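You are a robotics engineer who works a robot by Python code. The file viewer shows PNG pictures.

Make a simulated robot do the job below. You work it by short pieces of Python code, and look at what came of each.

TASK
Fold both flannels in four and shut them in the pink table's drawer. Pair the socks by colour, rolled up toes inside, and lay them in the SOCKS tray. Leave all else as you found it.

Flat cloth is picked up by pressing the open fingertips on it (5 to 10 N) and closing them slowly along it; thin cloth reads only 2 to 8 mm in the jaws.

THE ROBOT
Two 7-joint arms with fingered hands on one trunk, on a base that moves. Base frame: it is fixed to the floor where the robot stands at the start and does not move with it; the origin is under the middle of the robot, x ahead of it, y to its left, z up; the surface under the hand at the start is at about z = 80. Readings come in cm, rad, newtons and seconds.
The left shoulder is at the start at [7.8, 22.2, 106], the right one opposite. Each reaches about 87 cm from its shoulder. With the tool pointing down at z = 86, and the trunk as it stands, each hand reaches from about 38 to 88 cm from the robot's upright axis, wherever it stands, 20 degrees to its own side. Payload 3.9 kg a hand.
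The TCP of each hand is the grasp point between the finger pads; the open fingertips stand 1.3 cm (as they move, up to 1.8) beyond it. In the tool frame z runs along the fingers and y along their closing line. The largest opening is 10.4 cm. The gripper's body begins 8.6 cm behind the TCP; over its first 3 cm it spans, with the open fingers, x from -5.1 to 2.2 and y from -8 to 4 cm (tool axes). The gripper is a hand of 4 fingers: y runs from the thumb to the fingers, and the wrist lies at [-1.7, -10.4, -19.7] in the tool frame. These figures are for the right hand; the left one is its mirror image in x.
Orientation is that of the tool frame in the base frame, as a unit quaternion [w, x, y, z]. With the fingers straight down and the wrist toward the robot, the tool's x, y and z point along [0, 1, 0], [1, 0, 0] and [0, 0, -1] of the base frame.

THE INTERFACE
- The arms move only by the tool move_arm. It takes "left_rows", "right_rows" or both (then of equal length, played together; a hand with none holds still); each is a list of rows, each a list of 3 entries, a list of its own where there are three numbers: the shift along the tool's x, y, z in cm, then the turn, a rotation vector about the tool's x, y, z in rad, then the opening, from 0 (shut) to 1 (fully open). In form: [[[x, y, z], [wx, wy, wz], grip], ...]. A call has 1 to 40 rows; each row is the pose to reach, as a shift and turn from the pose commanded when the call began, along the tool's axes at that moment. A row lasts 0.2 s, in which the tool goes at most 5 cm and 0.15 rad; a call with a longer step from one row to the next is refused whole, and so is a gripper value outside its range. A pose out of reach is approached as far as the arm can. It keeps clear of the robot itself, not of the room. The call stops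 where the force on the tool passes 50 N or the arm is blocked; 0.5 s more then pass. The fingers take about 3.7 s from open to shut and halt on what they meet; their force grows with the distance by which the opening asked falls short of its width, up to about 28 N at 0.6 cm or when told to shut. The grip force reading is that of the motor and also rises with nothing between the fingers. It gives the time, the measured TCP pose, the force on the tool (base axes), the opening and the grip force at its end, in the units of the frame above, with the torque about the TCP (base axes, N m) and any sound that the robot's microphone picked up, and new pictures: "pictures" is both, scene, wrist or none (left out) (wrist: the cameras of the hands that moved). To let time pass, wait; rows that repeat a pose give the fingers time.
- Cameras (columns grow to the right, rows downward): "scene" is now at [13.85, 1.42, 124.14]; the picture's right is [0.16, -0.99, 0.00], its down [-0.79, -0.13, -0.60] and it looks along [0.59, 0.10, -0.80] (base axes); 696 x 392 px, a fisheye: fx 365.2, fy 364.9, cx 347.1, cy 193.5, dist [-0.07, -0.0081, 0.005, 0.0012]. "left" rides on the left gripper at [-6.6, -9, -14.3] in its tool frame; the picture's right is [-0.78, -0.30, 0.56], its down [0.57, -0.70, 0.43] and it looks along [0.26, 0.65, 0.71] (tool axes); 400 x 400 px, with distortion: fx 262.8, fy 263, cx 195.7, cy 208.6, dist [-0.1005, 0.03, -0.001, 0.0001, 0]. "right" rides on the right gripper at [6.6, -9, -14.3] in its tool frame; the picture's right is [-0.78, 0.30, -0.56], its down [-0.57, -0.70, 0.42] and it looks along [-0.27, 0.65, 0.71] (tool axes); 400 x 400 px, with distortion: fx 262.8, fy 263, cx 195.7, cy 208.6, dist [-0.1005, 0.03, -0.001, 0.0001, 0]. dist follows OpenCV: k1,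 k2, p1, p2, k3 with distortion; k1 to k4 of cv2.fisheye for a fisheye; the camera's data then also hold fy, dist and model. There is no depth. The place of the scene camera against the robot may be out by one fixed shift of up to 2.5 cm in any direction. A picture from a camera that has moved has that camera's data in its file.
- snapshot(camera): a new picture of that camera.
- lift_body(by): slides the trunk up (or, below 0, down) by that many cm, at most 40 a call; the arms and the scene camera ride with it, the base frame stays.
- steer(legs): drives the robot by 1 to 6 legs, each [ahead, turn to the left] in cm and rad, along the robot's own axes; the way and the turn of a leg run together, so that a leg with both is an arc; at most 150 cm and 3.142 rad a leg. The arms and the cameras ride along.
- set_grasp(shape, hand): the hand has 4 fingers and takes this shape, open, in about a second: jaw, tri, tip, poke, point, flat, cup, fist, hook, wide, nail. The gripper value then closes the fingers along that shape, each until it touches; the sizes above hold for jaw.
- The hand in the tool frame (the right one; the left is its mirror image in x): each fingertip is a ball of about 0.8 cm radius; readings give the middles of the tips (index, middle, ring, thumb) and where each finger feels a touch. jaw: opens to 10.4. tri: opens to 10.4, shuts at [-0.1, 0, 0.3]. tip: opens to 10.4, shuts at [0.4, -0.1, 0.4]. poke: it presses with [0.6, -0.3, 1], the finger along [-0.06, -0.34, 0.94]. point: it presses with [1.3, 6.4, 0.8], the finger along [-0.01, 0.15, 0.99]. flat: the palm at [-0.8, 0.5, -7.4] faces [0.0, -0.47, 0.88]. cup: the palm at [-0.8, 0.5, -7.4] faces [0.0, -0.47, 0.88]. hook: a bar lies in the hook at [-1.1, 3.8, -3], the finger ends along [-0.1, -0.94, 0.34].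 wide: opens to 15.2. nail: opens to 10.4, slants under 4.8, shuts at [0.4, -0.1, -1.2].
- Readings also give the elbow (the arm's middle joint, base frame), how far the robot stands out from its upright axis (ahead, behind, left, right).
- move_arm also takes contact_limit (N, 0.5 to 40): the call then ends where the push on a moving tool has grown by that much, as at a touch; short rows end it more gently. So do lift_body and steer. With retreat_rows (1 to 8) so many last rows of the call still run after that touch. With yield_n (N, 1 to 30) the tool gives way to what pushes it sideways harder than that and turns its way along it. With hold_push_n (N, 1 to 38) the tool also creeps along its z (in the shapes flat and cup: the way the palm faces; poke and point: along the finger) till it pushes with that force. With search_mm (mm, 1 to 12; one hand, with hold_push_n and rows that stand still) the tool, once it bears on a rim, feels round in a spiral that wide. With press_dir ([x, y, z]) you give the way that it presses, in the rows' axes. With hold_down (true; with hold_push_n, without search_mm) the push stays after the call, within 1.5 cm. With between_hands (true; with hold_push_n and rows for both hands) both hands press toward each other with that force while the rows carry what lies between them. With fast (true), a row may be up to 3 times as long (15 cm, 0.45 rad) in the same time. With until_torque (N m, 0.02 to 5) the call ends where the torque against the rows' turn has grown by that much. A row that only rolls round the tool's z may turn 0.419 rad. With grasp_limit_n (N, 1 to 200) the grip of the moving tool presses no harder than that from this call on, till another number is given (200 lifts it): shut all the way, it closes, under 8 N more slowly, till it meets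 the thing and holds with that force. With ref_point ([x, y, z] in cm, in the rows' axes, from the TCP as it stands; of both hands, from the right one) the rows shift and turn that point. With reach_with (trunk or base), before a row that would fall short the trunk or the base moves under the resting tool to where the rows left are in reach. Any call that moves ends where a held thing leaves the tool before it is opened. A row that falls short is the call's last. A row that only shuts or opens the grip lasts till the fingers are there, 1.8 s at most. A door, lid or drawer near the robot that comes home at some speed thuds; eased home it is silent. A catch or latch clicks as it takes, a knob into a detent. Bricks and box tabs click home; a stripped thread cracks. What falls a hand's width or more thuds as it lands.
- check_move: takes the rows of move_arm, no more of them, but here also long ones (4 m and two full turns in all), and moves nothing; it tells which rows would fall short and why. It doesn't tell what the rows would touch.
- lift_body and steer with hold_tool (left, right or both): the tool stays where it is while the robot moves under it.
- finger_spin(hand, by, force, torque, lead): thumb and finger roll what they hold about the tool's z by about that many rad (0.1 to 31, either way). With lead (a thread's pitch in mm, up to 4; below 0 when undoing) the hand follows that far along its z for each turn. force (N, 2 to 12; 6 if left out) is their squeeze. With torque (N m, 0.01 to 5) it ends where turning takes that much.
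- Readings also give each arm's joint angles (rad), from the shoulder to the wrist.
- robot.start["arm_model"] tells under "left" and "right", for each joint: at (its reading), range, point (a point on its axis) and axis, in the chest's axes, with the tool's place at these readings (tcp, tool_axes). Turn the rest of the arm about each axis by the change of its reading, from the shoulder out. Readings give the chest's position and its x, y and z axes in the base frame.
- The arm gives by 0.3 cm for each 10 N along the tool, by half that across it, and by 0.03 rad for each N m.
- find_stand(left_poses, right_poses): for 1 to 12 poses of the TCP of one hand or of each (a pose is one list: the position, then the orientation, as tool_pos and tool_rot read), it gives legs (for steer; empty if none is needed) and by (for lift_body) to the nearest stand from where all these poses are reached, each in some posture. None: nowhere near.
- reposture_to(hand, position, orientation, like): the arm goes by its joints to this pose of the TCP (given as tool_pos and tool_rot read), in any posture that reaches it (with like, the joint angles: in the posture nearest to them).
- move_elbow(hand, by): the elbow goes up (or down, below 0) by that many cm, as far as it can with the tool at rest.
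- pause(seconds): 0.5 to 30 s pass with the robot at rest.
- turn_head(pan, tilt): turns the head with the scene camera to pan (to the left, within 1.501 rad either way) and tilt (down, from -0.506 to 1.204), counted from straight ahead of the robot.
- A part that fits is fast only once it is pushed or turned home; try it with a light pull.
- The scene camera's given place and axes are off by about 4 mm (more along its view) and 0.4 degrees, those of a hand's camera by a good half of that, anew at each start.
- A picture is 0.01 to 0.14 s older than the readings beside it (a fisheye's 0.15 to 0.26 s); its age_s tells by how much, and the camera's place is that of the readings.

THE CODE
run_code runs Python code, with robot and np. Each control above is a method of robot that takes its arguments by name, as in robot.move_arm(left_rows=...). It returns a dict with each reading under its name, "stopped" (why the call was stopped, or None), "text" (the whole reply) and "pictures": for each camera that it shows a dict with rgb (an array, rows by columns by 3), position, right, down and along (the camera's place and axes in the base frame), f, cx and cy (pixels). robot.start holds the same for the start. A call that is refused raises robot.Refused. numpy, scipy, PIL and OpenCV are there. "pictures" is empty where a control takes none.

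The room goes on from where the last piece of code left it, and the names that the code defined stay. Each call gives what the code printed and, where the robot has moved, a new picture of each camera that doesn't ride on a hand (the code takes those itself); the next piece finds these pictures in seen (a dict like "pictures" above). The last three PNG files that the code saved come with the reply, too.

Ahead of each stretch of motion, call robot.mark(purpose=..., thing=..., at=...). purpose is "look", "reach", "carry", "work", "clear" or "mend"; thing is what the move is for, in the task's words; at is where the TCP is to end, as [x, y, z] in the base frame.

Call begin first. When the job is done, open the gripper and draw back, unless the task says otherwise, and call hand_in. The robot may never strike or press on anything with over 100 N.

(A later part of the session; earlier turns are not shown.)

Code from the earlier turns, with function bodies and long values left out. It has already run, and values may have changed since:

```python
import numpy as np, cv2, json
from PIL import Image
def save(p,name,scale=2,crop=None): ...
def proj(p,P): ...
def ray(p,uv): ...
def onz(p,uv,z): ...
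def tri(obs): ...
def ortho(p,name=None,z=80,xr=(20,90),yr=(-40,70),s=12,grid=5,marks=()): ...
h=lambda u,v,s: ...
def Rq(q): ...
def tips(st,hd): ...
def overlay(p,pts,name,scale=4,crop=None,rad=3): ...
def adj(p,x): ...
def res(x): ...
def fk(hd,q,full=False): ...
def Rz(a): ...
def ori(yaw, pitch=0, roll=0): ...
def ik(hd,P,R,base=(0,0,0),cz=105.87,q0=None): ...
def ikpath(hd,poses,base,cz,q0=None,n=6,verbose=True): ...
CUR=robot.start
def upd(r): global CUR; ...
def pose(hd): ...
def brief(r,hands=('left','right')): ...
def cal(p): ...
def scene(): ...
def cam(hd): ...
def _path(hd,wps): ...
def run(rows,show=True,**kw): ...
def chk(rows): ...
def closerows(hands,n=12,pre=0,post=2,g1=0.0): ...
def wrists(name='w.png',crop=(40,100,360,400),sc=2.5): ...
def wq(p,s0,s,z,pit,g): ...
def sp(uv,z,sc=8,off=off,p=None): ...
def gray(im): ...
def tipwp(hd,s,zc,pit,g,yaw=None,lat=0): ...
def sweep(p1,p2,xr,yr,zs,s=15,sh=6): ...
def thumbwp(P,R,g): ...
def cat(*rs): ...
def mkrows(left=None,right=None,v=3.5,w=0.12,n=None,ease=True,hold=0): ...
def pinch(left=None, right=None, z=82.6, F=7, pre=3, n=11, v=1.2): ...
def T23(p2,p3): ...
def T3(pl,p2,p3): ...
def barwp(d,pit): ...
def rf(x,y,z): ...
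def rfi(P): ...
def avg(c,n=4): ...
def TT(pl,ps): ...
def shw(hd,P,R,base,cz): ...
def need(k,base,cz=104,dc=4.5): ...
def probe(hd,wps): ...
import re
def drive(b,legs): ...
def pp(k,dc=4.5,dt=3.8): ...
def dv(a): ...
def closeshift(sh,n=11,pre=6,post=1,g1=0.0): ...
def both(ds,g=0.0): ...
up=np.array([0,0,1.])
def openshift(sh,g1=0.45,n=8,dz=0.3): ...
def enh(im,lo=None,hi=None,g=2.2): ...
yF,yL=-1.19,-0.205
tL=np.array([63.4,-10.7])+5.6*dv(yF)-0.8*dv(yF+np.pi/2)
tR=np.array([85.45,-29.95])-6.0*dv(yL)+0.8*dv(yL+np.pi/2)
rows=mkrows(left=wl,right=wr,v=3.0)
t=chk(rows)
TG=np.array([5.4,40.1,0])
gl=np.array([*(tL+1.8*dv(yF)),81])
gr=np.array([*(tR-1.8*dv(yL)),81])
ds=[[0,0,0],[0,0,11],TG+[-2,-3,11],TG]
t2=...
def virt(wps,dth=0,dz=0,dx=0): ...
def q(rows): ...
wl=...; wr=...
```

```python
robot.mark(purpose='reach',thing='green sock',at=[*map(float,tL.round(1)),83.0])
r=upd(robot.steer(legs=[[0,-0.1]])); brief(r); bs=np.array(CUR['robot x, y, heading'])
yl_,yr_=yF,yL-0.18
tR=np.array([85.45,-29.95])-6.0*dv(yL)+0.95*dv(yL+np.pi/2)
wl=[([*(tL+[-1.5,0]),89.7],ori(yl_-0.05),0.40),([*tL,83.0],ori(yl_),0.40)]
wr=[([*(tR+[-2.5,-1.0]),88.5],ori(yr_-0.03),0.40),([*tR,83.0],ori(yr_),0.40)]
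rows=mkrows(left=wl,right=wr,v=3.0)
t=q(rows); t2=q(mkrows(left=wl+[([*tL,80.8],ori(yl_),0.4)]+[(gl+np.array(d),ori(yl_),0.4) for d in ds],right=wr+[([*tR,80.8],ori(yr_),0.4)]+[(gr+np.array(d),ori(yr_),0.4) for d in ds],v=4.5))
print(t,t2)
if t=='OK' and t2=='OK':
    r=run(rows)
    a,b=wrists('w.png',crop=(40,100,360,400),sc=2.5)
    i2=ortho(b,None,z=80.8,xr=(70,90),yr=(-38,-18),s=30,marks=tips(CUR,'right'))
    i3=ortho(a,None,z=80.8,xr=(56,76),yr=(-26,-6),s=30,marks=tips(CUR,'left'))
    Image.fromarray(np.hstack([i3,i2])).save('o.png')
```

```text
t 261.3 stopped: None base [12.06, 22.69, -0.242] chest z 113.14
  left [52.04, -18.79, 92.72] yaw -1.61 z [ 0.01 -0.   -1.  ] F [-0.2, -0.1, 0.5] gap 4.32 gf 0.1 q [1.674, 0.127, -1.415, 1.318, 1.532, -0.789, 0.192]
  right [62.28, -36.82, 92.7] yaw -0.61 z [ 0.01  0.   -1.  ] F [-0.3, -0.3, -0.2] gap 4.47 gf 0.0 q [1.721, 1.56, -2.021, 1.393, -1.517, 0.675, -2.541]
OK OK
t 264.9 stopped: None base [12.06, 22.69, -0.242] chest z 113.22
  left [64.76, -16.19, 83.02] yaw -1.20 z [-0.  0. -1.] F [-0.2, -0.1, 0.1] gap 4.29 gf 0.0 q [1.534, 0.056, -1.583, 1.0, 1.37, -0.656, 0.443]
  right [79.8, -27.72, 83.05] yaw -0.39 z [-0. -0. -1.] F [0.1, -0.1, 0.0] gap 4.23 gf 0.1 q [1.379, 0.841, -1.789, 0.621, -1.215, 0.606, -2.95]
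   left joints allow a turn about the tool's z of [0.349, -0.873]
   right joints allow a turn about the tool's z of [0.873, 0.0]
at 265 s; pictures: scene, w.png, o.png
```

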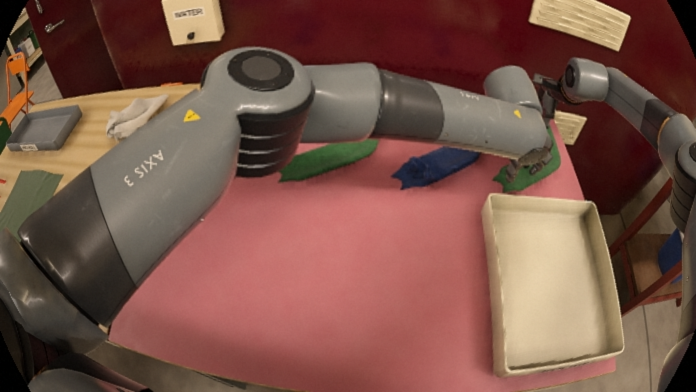

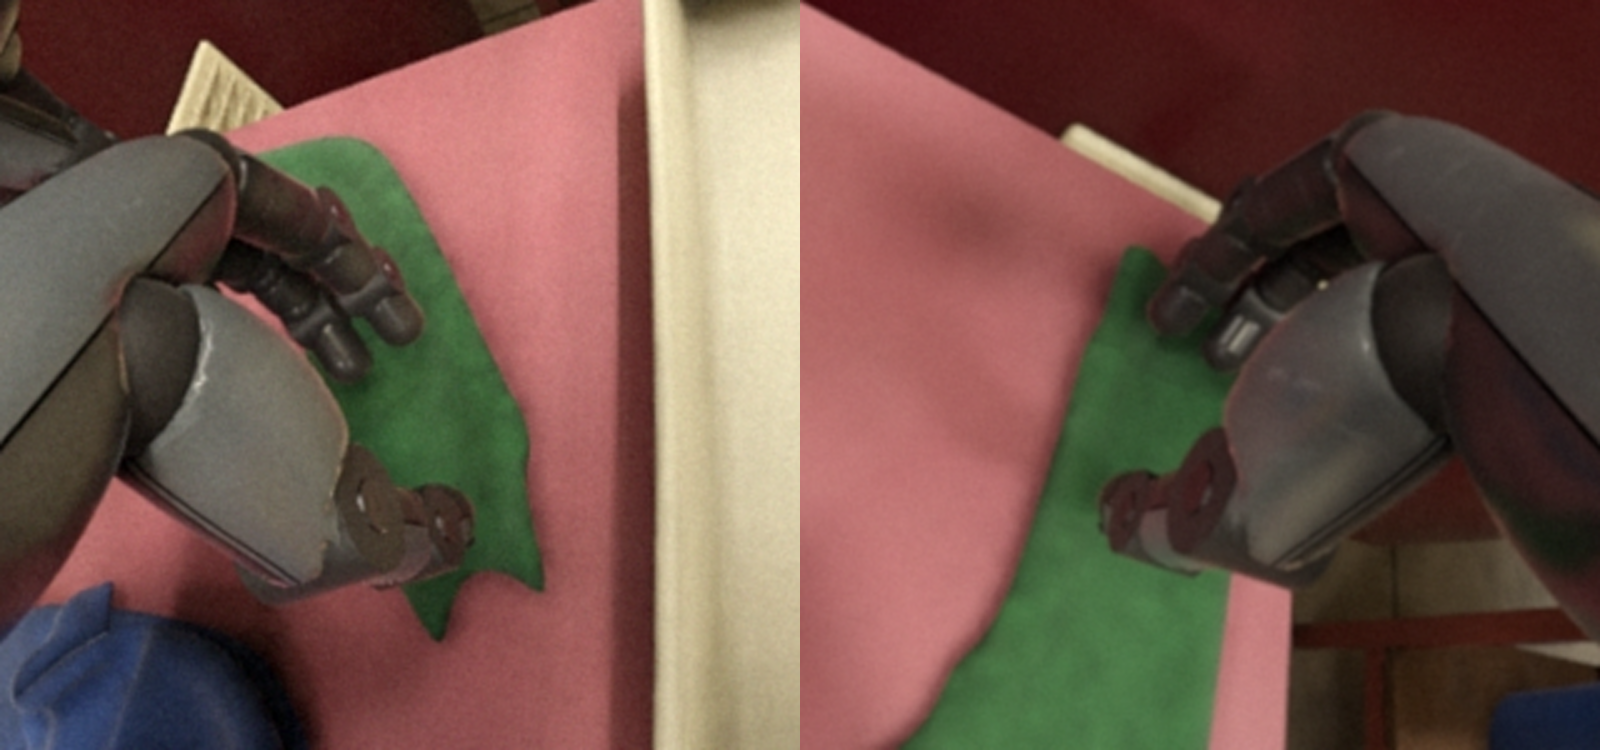

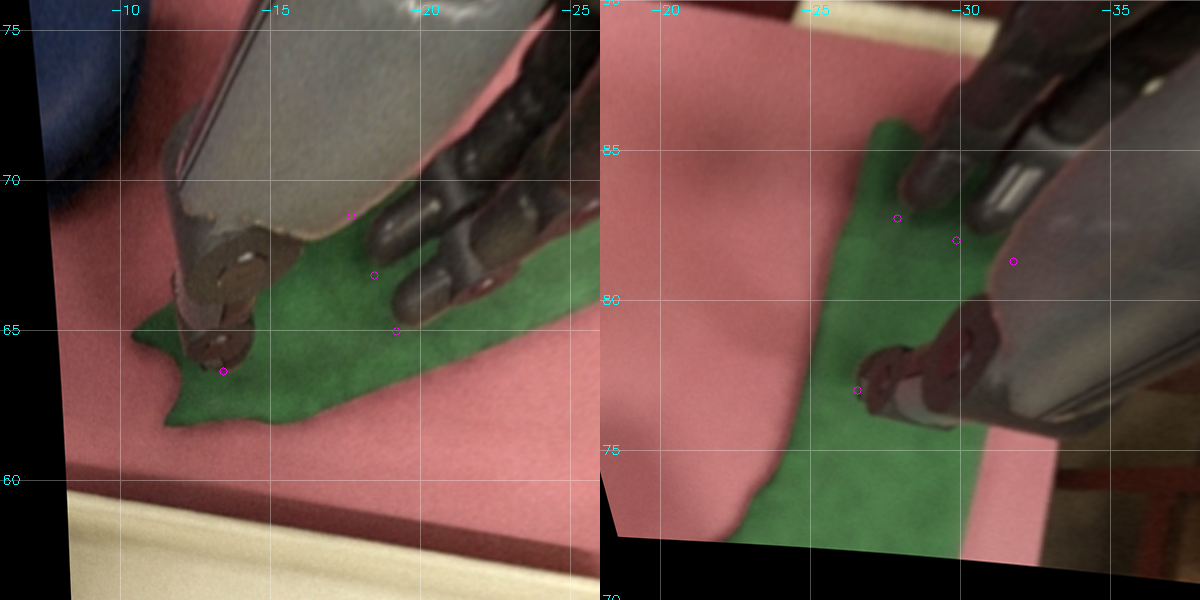

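```python
robot.mark(purpose='reach',thing='green sock',at=[65.4,-17.8,81.4])
r=run(closeshift({'left':1.6,'right':-1.6},n=10,pre=6,post=2),hold_push_n=6,grasp_limit_n=12)
print(r['left_fingertips'],r['right_fingertips'],r.get('left_touch'),r.get('right_touch'))
a,b=avg('left',5),avg('right',5)
Image.fromarray(np.hstack([overlay(a,[],None,5,(140,190,300,350)),overlay(b,[],None,5,(90,190,250,350))])).save('w.png')
```

```text
t 269.0 stopped: None base [12.06, 22.69, -0.242] chest z 113.23
  left [65.34, -17.54, 81.33] yaw -1.20 z [-0. -0. -1.] F [-0.9, 1.6, 7.3] gap 1.05 gf 12.1 q [1.499, -0.082, -1.55, 0.773, 1.433, -0.653, 0.295]
  right [78.48, -27.03, 81.3] yaw -0.39 z [ 0.01 -0.   -1.  ] F [1.5, -1.0, 6.3] gap 0.75 gf 12.1 q [1.372, 0.881, -1.82, 0.719, -1.267, 0.55, -2.864]
   left_mean force [-0.71, 1.6, 6.47]
   right_mean force [1.37, -1.08, 6.59]
   left joints allow a turn about the tool's z of [0.0, -0.698]
   right joints allow a turn about the tool's z of [1.047, 0.0]
[[-0.85, 0.95, 0.21], [1.06, 0.97, 0.26], [2.97, 0.83, 0.07], [-0.09, -0.55, 0.05]] [[0.8, 0.92, 0.29], [-1.11, 0.76, 0.25], [-2.97, 0.66, 0.15], [-0.09, -0.58, 0.1]] None None
at 269 s; pictures: scene, w.png
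```

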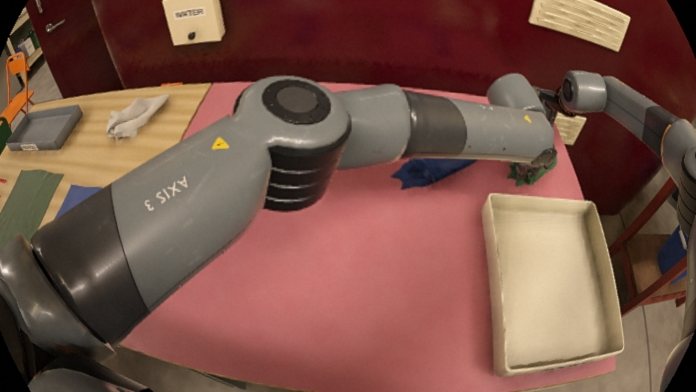

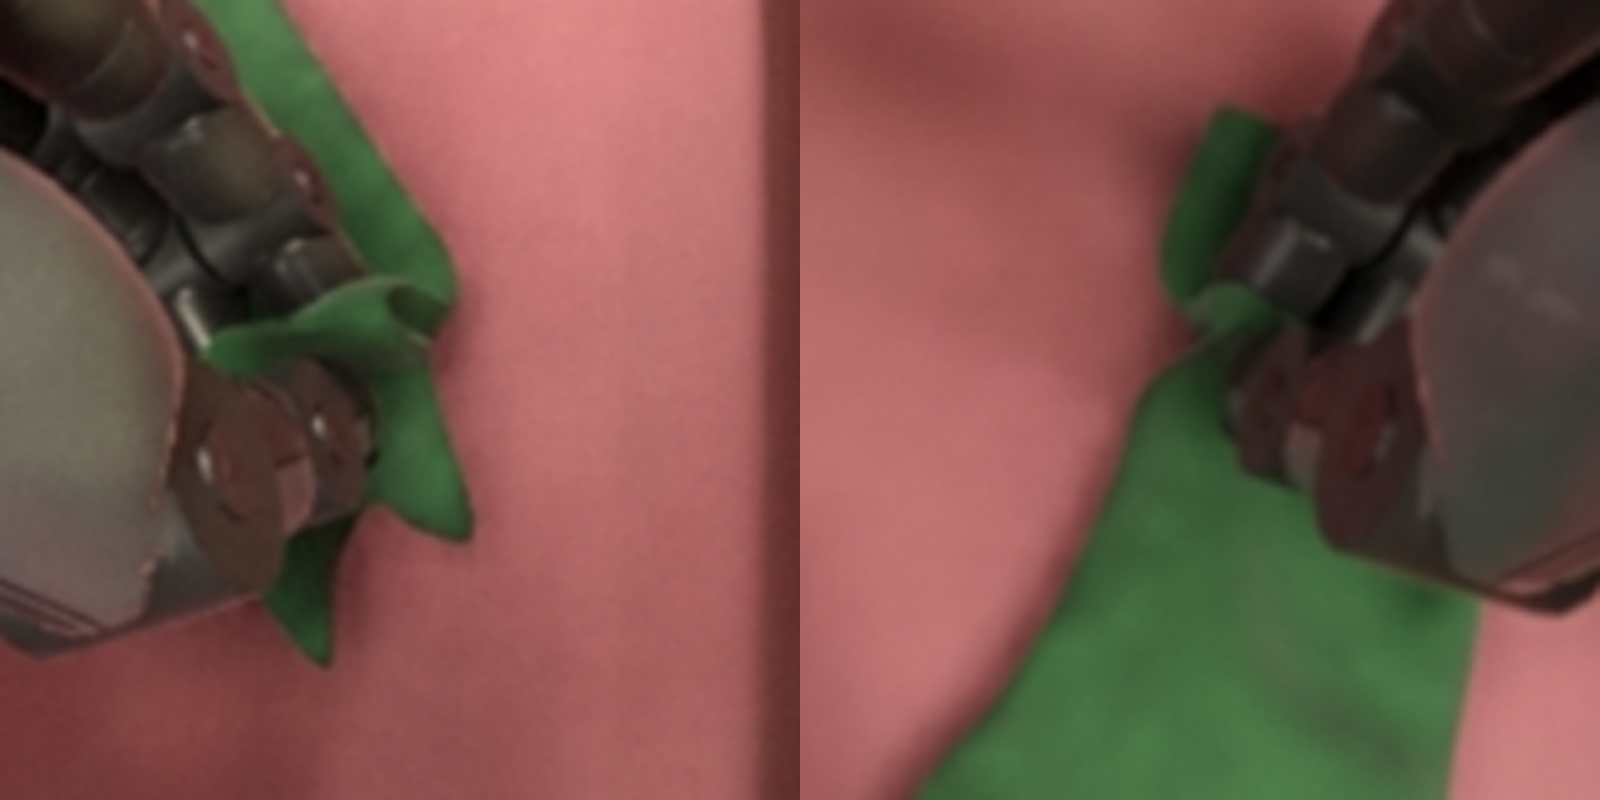

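```python
pL,RL=pose('left');pR,RR=pose('right')
gL,gR=pL.copy(),pR.copy()
nH=np.array([-0.585,-0.81,0])
ds=[[0,0.3,7],[1,7,12],TG+[-2.5,-12,12],TG+3.6*nH+9.5*up]
rows=mkrows(**both(ds),v=3.0)
t=q(rows); t2=q(mkrows(**both(ds+[TG+2*nH+5*up,TG]),v=3.5)); print(t,t2)
if t=='OK' and t2=='OK':
    robot.mark(purpose='carry',thing='green sock',at=[*map(float,(gL+TG).round(1))])
    r=run(rows)
    a,b=avg('left',5),avg('right',5)
    Image.fromarray(np.hstack([overlay(a,[],None,3,(100,150,380,400)),overlay(b,[],None,3,(20,150,300,400))])).save('w.png')
    p=avg('scene',3); save(p,'s.png',5,(240,50,480,210))
```

```text
OK OK
t 274.3 stopped: None base [12.06, 22.69, -0.242] chest z 113.16
  left [68.38, 19.52, 90.53] yaw -1.19 z [ 0.  0. -1.] F [-0.2, -0.1, 0.2] gap 0.66 gf 11.5 q [1.408, 1.306, -1.508, 2.103, 1.464, -0.648, 0.209]
  right [81.63, 10.07, 90.35] yaw -0.38 z [-0.   -0.01 -1.  ] F [-0.4, -0.3, 0.0] gap 0.75 gf 12.5 q [1.815, 0.367, -1.899, 0.881, -1.566, 0.935, -2.004]
   left joints allow a turn about the tool's z of [1.047, -2.269]
   right joints allow a turn about the tool's z of [0.698, -0.698]
at 275 s; pictures: scene, w.png, s.png
```

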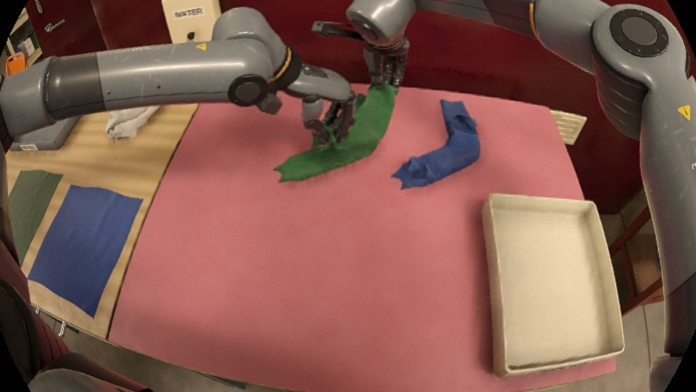

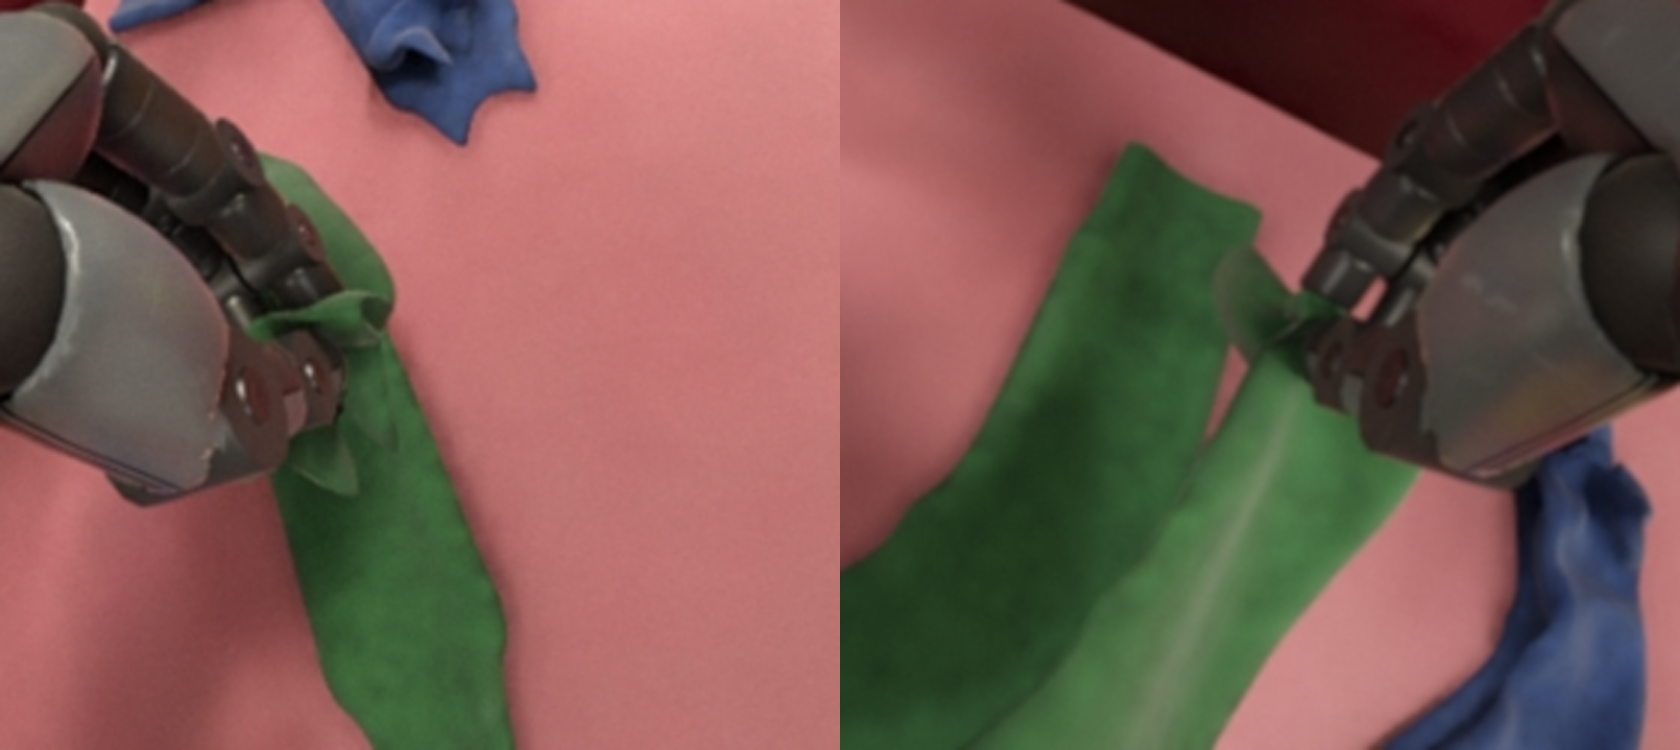

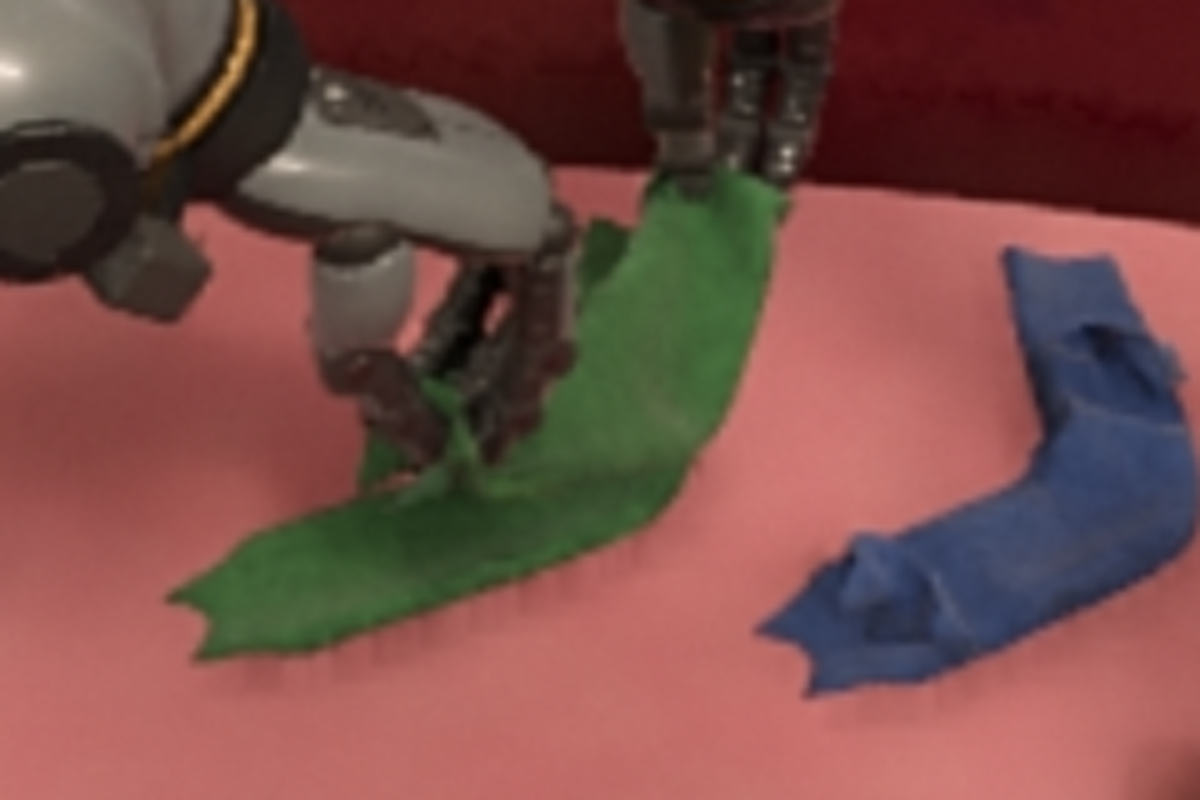

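```python
def yawof(R): return np.arctan2(-R[0,0],R[1,0])
yl_,yr_=-1.195,-0.385
pts=[(3.6,7.2,-0.15,0.3),(2.0,5.3,-0.3,0.5),(0.6,3.3,-0.3,0.5),(0,1.5,-0.2,0.35),(0,0.75,0,0.0)]
wl=[(gL+TG+n_*nH+z_*up,ori(yl_,a_),0) for n_,z_,a_,b_ in pts]
wr=[(gR+TG+n_*nH+z_*up,ori(yr_,b_),0) for n_,z_,a_,b_ in pts]
rows=mkrows(left=wl,right=wr,v=1.3,w=0.12)
t=q(rows); print(t,len(rows['left_rows']))
if t=='OK':
    r=run(rows)
    a,b=avg('left',5),avg('right',5)
    Image.fromarray(np.hstack([overlay(a,[],None,3,(100,150,380,400)),overlay(b,[],None,3,(20,150,300,400))])).save('w.png')
    p=avg('scene',3); save(p,'s.png',5,(240,50,480,210))
```

```text
right hand would fall short: row 10, 11, 12, 13, 14 (row 10: the arm would meet the other arm; short by 0.4 cm and 0.017 rad 24
at 275 s; pictures: scene
```

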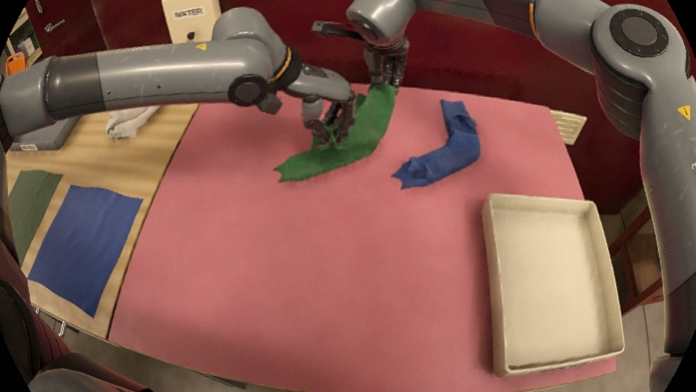

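```python
for bb in (0.5,0.4,0.3):
    pts=[(3.6,7.2,0,0.6*bb),(2.0,5.3,0,bb),(0.6,3.3,0,bb),(0,1.5,0,0.7*bb),(0,0.75,0,0.0)]
    wl=[(gL+TG+n_*nH+z_*up,ori(yl_,a_),0) for n_,z_,a_,b_ in pts]
    wr=[(gR+TG+n_*nH+z_*up,ori(yr_,b_),0) for n_,z_,a_,b_ in pts]
    rows=mkrows(left=wl,right=wr,v=1.4,w=0.13)
    t=q(rows); print(bb,t,len(rows['left_rows']))
    if t=='OK': break
if t=='OK':
    r=run(rows)
    a,b=avg('left',5),avg('right',5)
    Image.fromarray(np.hstack([overlay(a,[],None,3,(100,150,380,400)),overlay(b,[],None,3,(20,150,300,400))])).save('w.png')
    p=avg('scene',3); save(p,'s.png',5,(240,50,480,210))
```

```text
0.5 right hand would fall short: row 10, 11, 12 (row 10: the arm would meet the other arm; short by 0.3 cm and 0.017 rad 22
0.4 OK 18
t 278.6 stopped: None base [12.06, 22.69, -0.242] chest z 113.08
  left [70.71, 22.59, 82.04] yaw -1.19 z [-0. -0. -1.] F [-0.2, 0.0, 0.4] gap 0.66 gf 11.6 q [1.281, 1.248, -1.585, 1.958, 1.45, -0.506, 0.059]
  right [83.89, 13.15, 82.05] yaw -0.38 z [ 0.    0.01 -1.  ] F [0.0, 0.0, 0.0] gap 0.72 gf 12.1 q [1.592, 0.112, -1.772, 0.506, -1.71, 0.894, -2.087]
   left joints allow a turn about the tool's z of [0.0, 0.0]
   right joints allow a turn about the tool's z of [0.175, -0.524]
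at 279 s; pictures: scene, w.png, s.png
```

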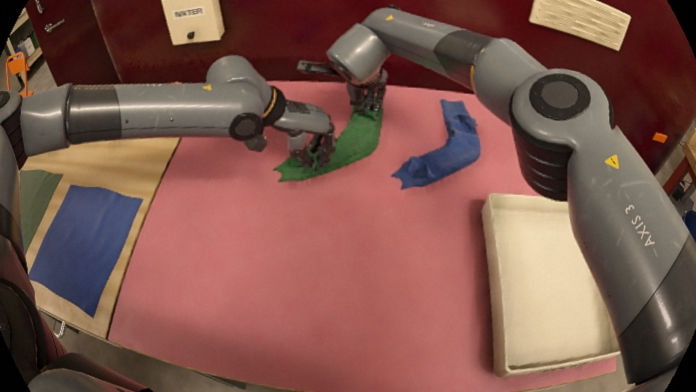

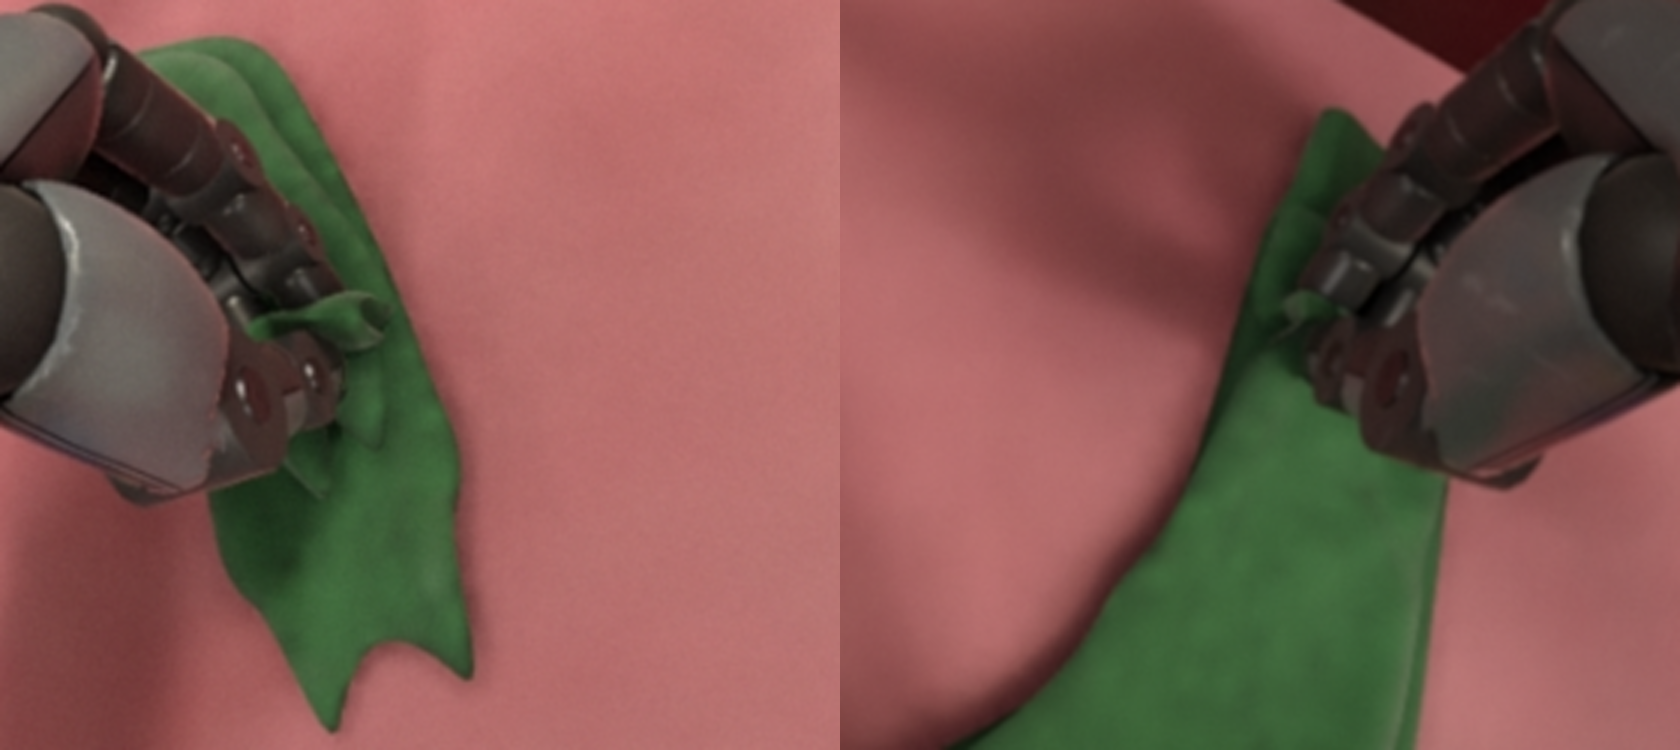

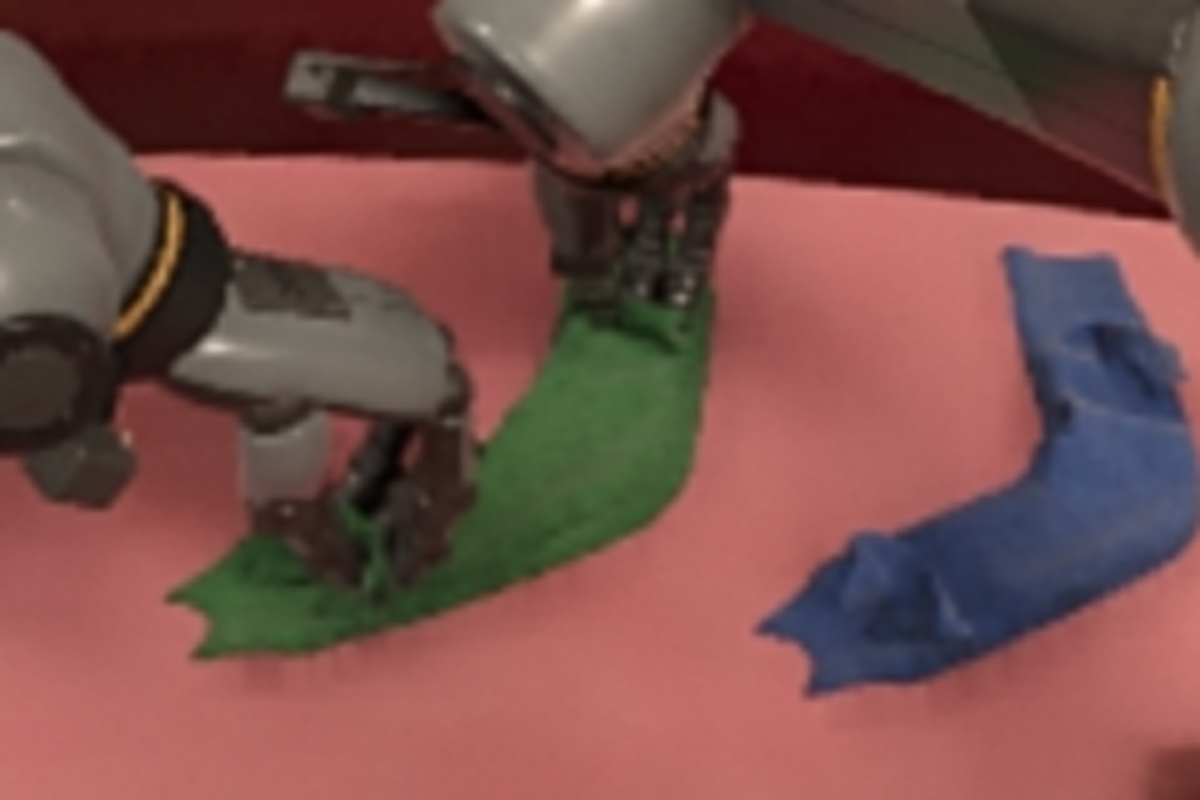

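```python
def spread(sh,g1=0.42,n=9,pre=4):
    o={}
    for hd,s in sh.items():
        o[hd+'_rows']=[[[0,0,0],[0,0,0],0]]*pre+[[[0,round(s*(i+1)/n,3),0],[0,0,0],round(g1*(i+1)/n,3)] for i in range(n)]+[[[0,s,0],[0,0,0],g1]]*2
    return o
rows=spread({'left':-1.7,'right':1.6}); t=q(rows); print(t)
if t=='OK':
    robot.mark(purpose='work',thing='green sock',at=[70.1,24.2,81.7])
    r=run(rows,hold_push_n=3)
    a,b=avg('left',5),avg('right',5)
    Image.fromarray(np.hstack([overlay(a,[],None,3,(100,150,380,400)),overlay(b,[],None,3,(20,150,300,400))])).save('w.png')
    p=avg('scene',3); save(p,'s.png',5,(240,50,480,210))
```

```text
OK
t 282.1 stopped: None base [12.07, 22.69, -0.242] chest z 113.08
  left [70.16, 24.09, 81.64] yaw -1.19 z [-0. -0. -1.] F [0.6, -1.2, 3.7] gap 3.69 gf 5.9 q [1.258, 1.295, -1.585, 1.991, 1.449, -0.489, 0.037]
  right [85.41, 12.5, 81.55] yaw -0.38 z [ 0.01  0.01 -1.  ] F [0.1, -0.1, 2.1] gap 3.63 gf 5.7 q [1.541, 0.005, -1.73, 0.272, -1.676, 0.871, -2.241]
   left_mean force [-0.04, -0.27, 2.37]
   right_mean force [-0.53, 0.24, 2.34]
   left joints allow a turn about the tool's z of [0.0, 0.0]
   right joints allow a turn about the tool's z of [0.0, -0.524]
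at 283 s; pictures: scene, w.png, s.png
```

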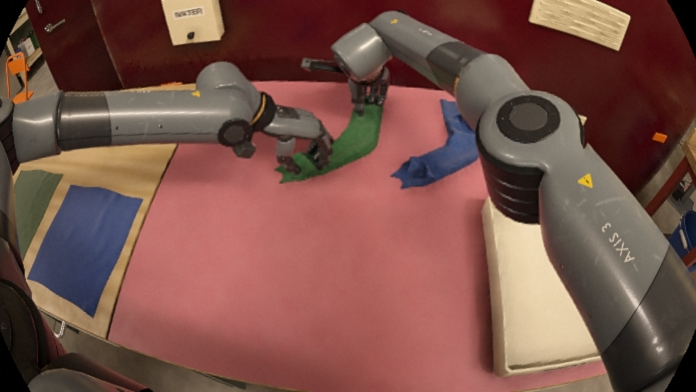

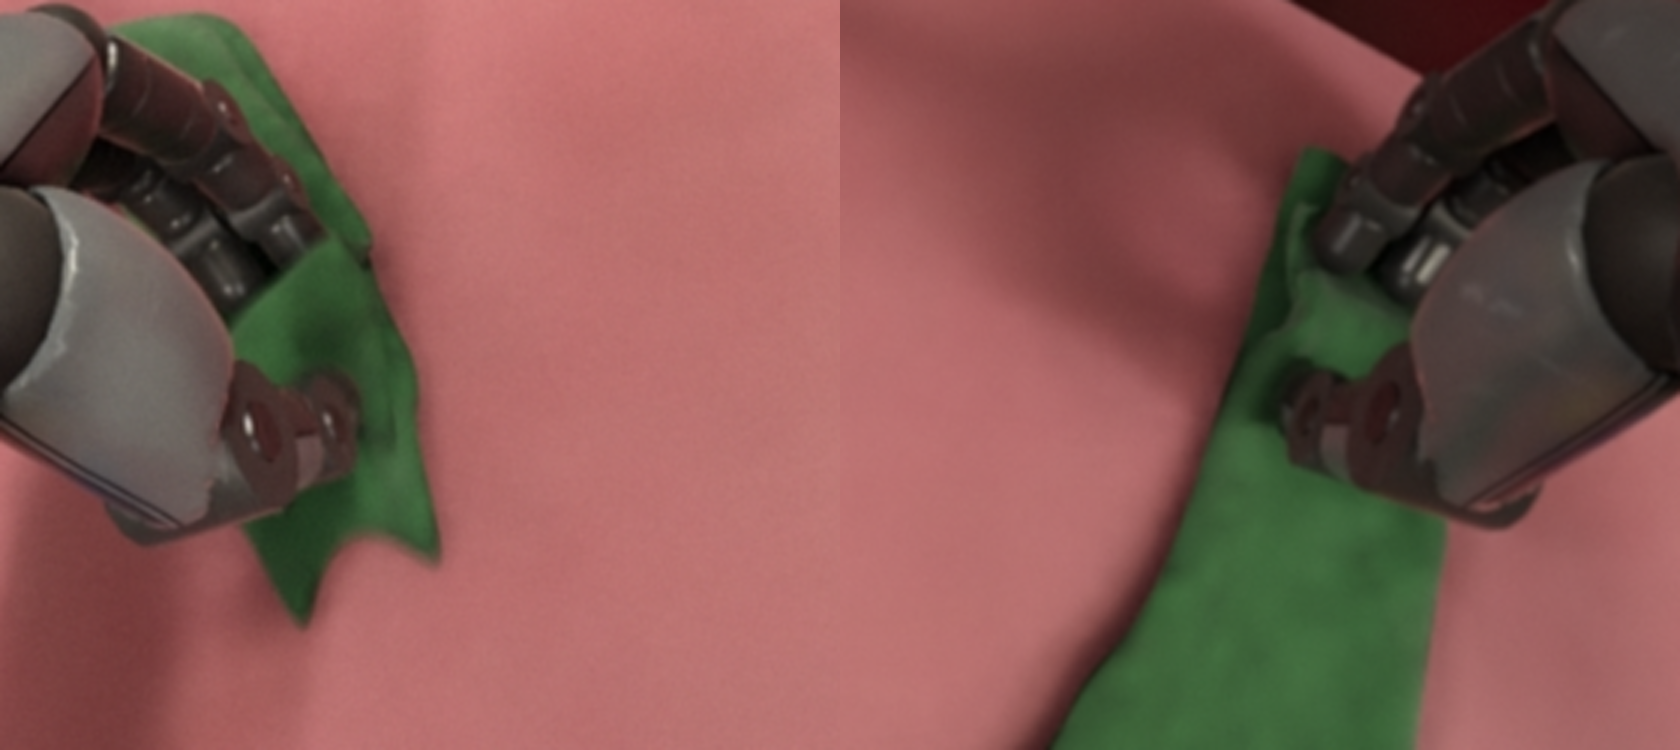

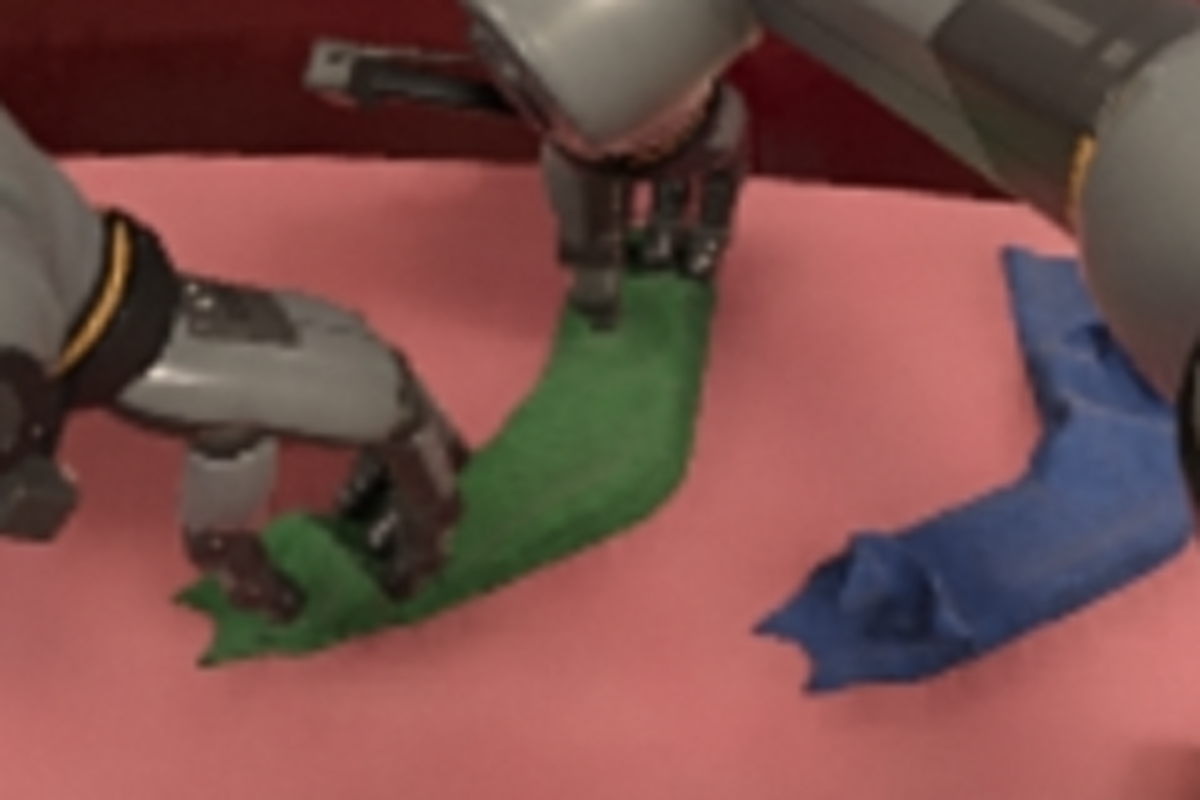

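```python
pR,RR=pose('right')
def campose(hd,P,R,p0):
    s=1 if hd=='right' else -1
    p=dict(p0); p['position']=np.array(P)+R@np.array([6.6*s,-9,-14.3])
    p['right']=R@np.array([-0.78,0.30*s,-0.56*s]); p['down']=R@np.array([-0.57*s,-0.70,0.42]); p['along']=R@np.array([-0.27*s,0.65,0.71]); return p
for P_,yw,pt in (((60,-4,97),0.45,0.1),((58,-6,97),0.6,0.2),((60,-8,98),0.7,0.25),((62,-8,98),0.8,0.25)):
    c=campose('right',P_,ori(yw,pt),b)
    print(P_,yw,pt,c['position'].round(1),proj(c,np.array([[62,18,82],[58,28,82],[68,41,82],[66,25,105.]])).round(0).tolist(),
      q(mkrows(right=[(pR+[-0.3,0,4],RR,0.42),(pR+[-6,-5,11],ori(-0.1,0.05),0.42),(P_,ori(yw,pt),0.42)])))
```

```text
(60, -4, 97) 0.45 0.1 [ 47.8  -2.6 110.3] [[23.0, 147.0], [-55.0, 87.0], [-12.0, 24.0], [77.0, -115.0]] right hand would fall short: row 15 (row 15: joint 7 at its end (1 is at the shoulder); short by 0.7 cm and 0.052 rad
(58, -6, 97) 0.6 0.2 [ 44.6  -7.1 109.2] [[50.0, 147.0], [-6.0, 93.0], [36.0, 52.0], [128.0, -46.0]] right hand would fall short: row 13, 14, 15, 16 (row 13: joint 7 at its end (1 is at the shoulder); short by 2.0 cm and 0.052 rad
(60, -8, 98) 0.7 0.25 [ 46.4 -10.8 109.6] [[42.0, 150.0], [-5.0, 98.0], [43.0, 67.0], [124.0, -24.0]] right hand would fall short: row 12, 13, 14, 15, 16 (row 12: joint 7 at its end (1 is at the shoulder); short by 1.7 cm and 0.052 rad
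(62, -8, 98) 0.8 0.25 [ 48.7 -12.2 109.6] [[47.0, 151.0], [8.0, 99.0], [59.0, 74.0], [134.0, -16.0]] right hand would fall short: row 11, 12, 13, 14, 15 (row 11: joint 7 at its end (1 is at the shoulder); short by 1.9 cm and 0.087 rad
at 283 s; pictures: scene
```

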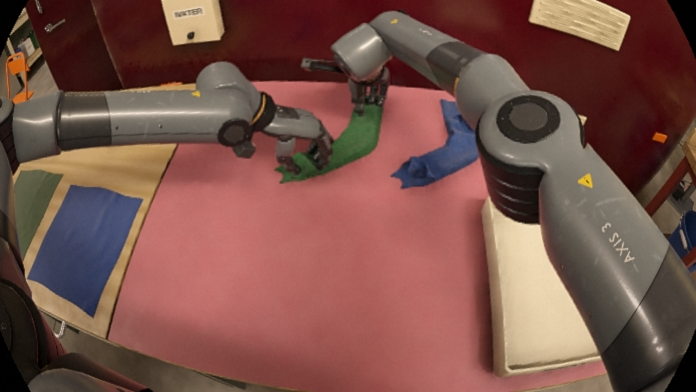

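```python
wr=[(pR+[-0.4,0,3.5],RR,0.42),(pR+[-3,-7,9],ori(-0.3),0.42),((77,-12,92),ori(-0.25),0.42)]
rows=mkrows(right=wr,v=3.5); t=q(rows); print(t)
if t=='OK':
    robot.mark(purpose='clear',thing='green sock',at=[77.0,-12.0,92.0])
    r=run(rows)
    a,b=avg('left',8),avg('right',8); p=avg('scene',8)
    save(b,'w.png',3)
    Image.fromarray(enh(overlay(p,[],None,6,(260,80,500,200)),g=1.6)).save('s.png')
    i3=ortho(a,None,z=80.9,xr=(62,78),yr=(17,33),s=50,marks=tips(CUR,'left'))
    Image.fromarray(enh(np.hstack([i3,overlay(a,[],None,5,(140,200,300,360))]),g=2)).save('o.png')
```

```text
OK
t 285.7 stopped: None base [12.06, 22.69, -0.242] chest z 113.08
  right [76.92, -11.98, 92.02] yaw -0.25 z [ 0. -0. -1.] F [0.0, 0.0, -0.2] gap 4.26 gf 0.0 q [1.63, 1.005, -1.723, 1.232, -1.632, 0.791, -2.452]
   right joints allow a turn about the tool's z of [1.571, -0.175]
at 286 s; pictures: scene, w.png, s.png, o.png
```

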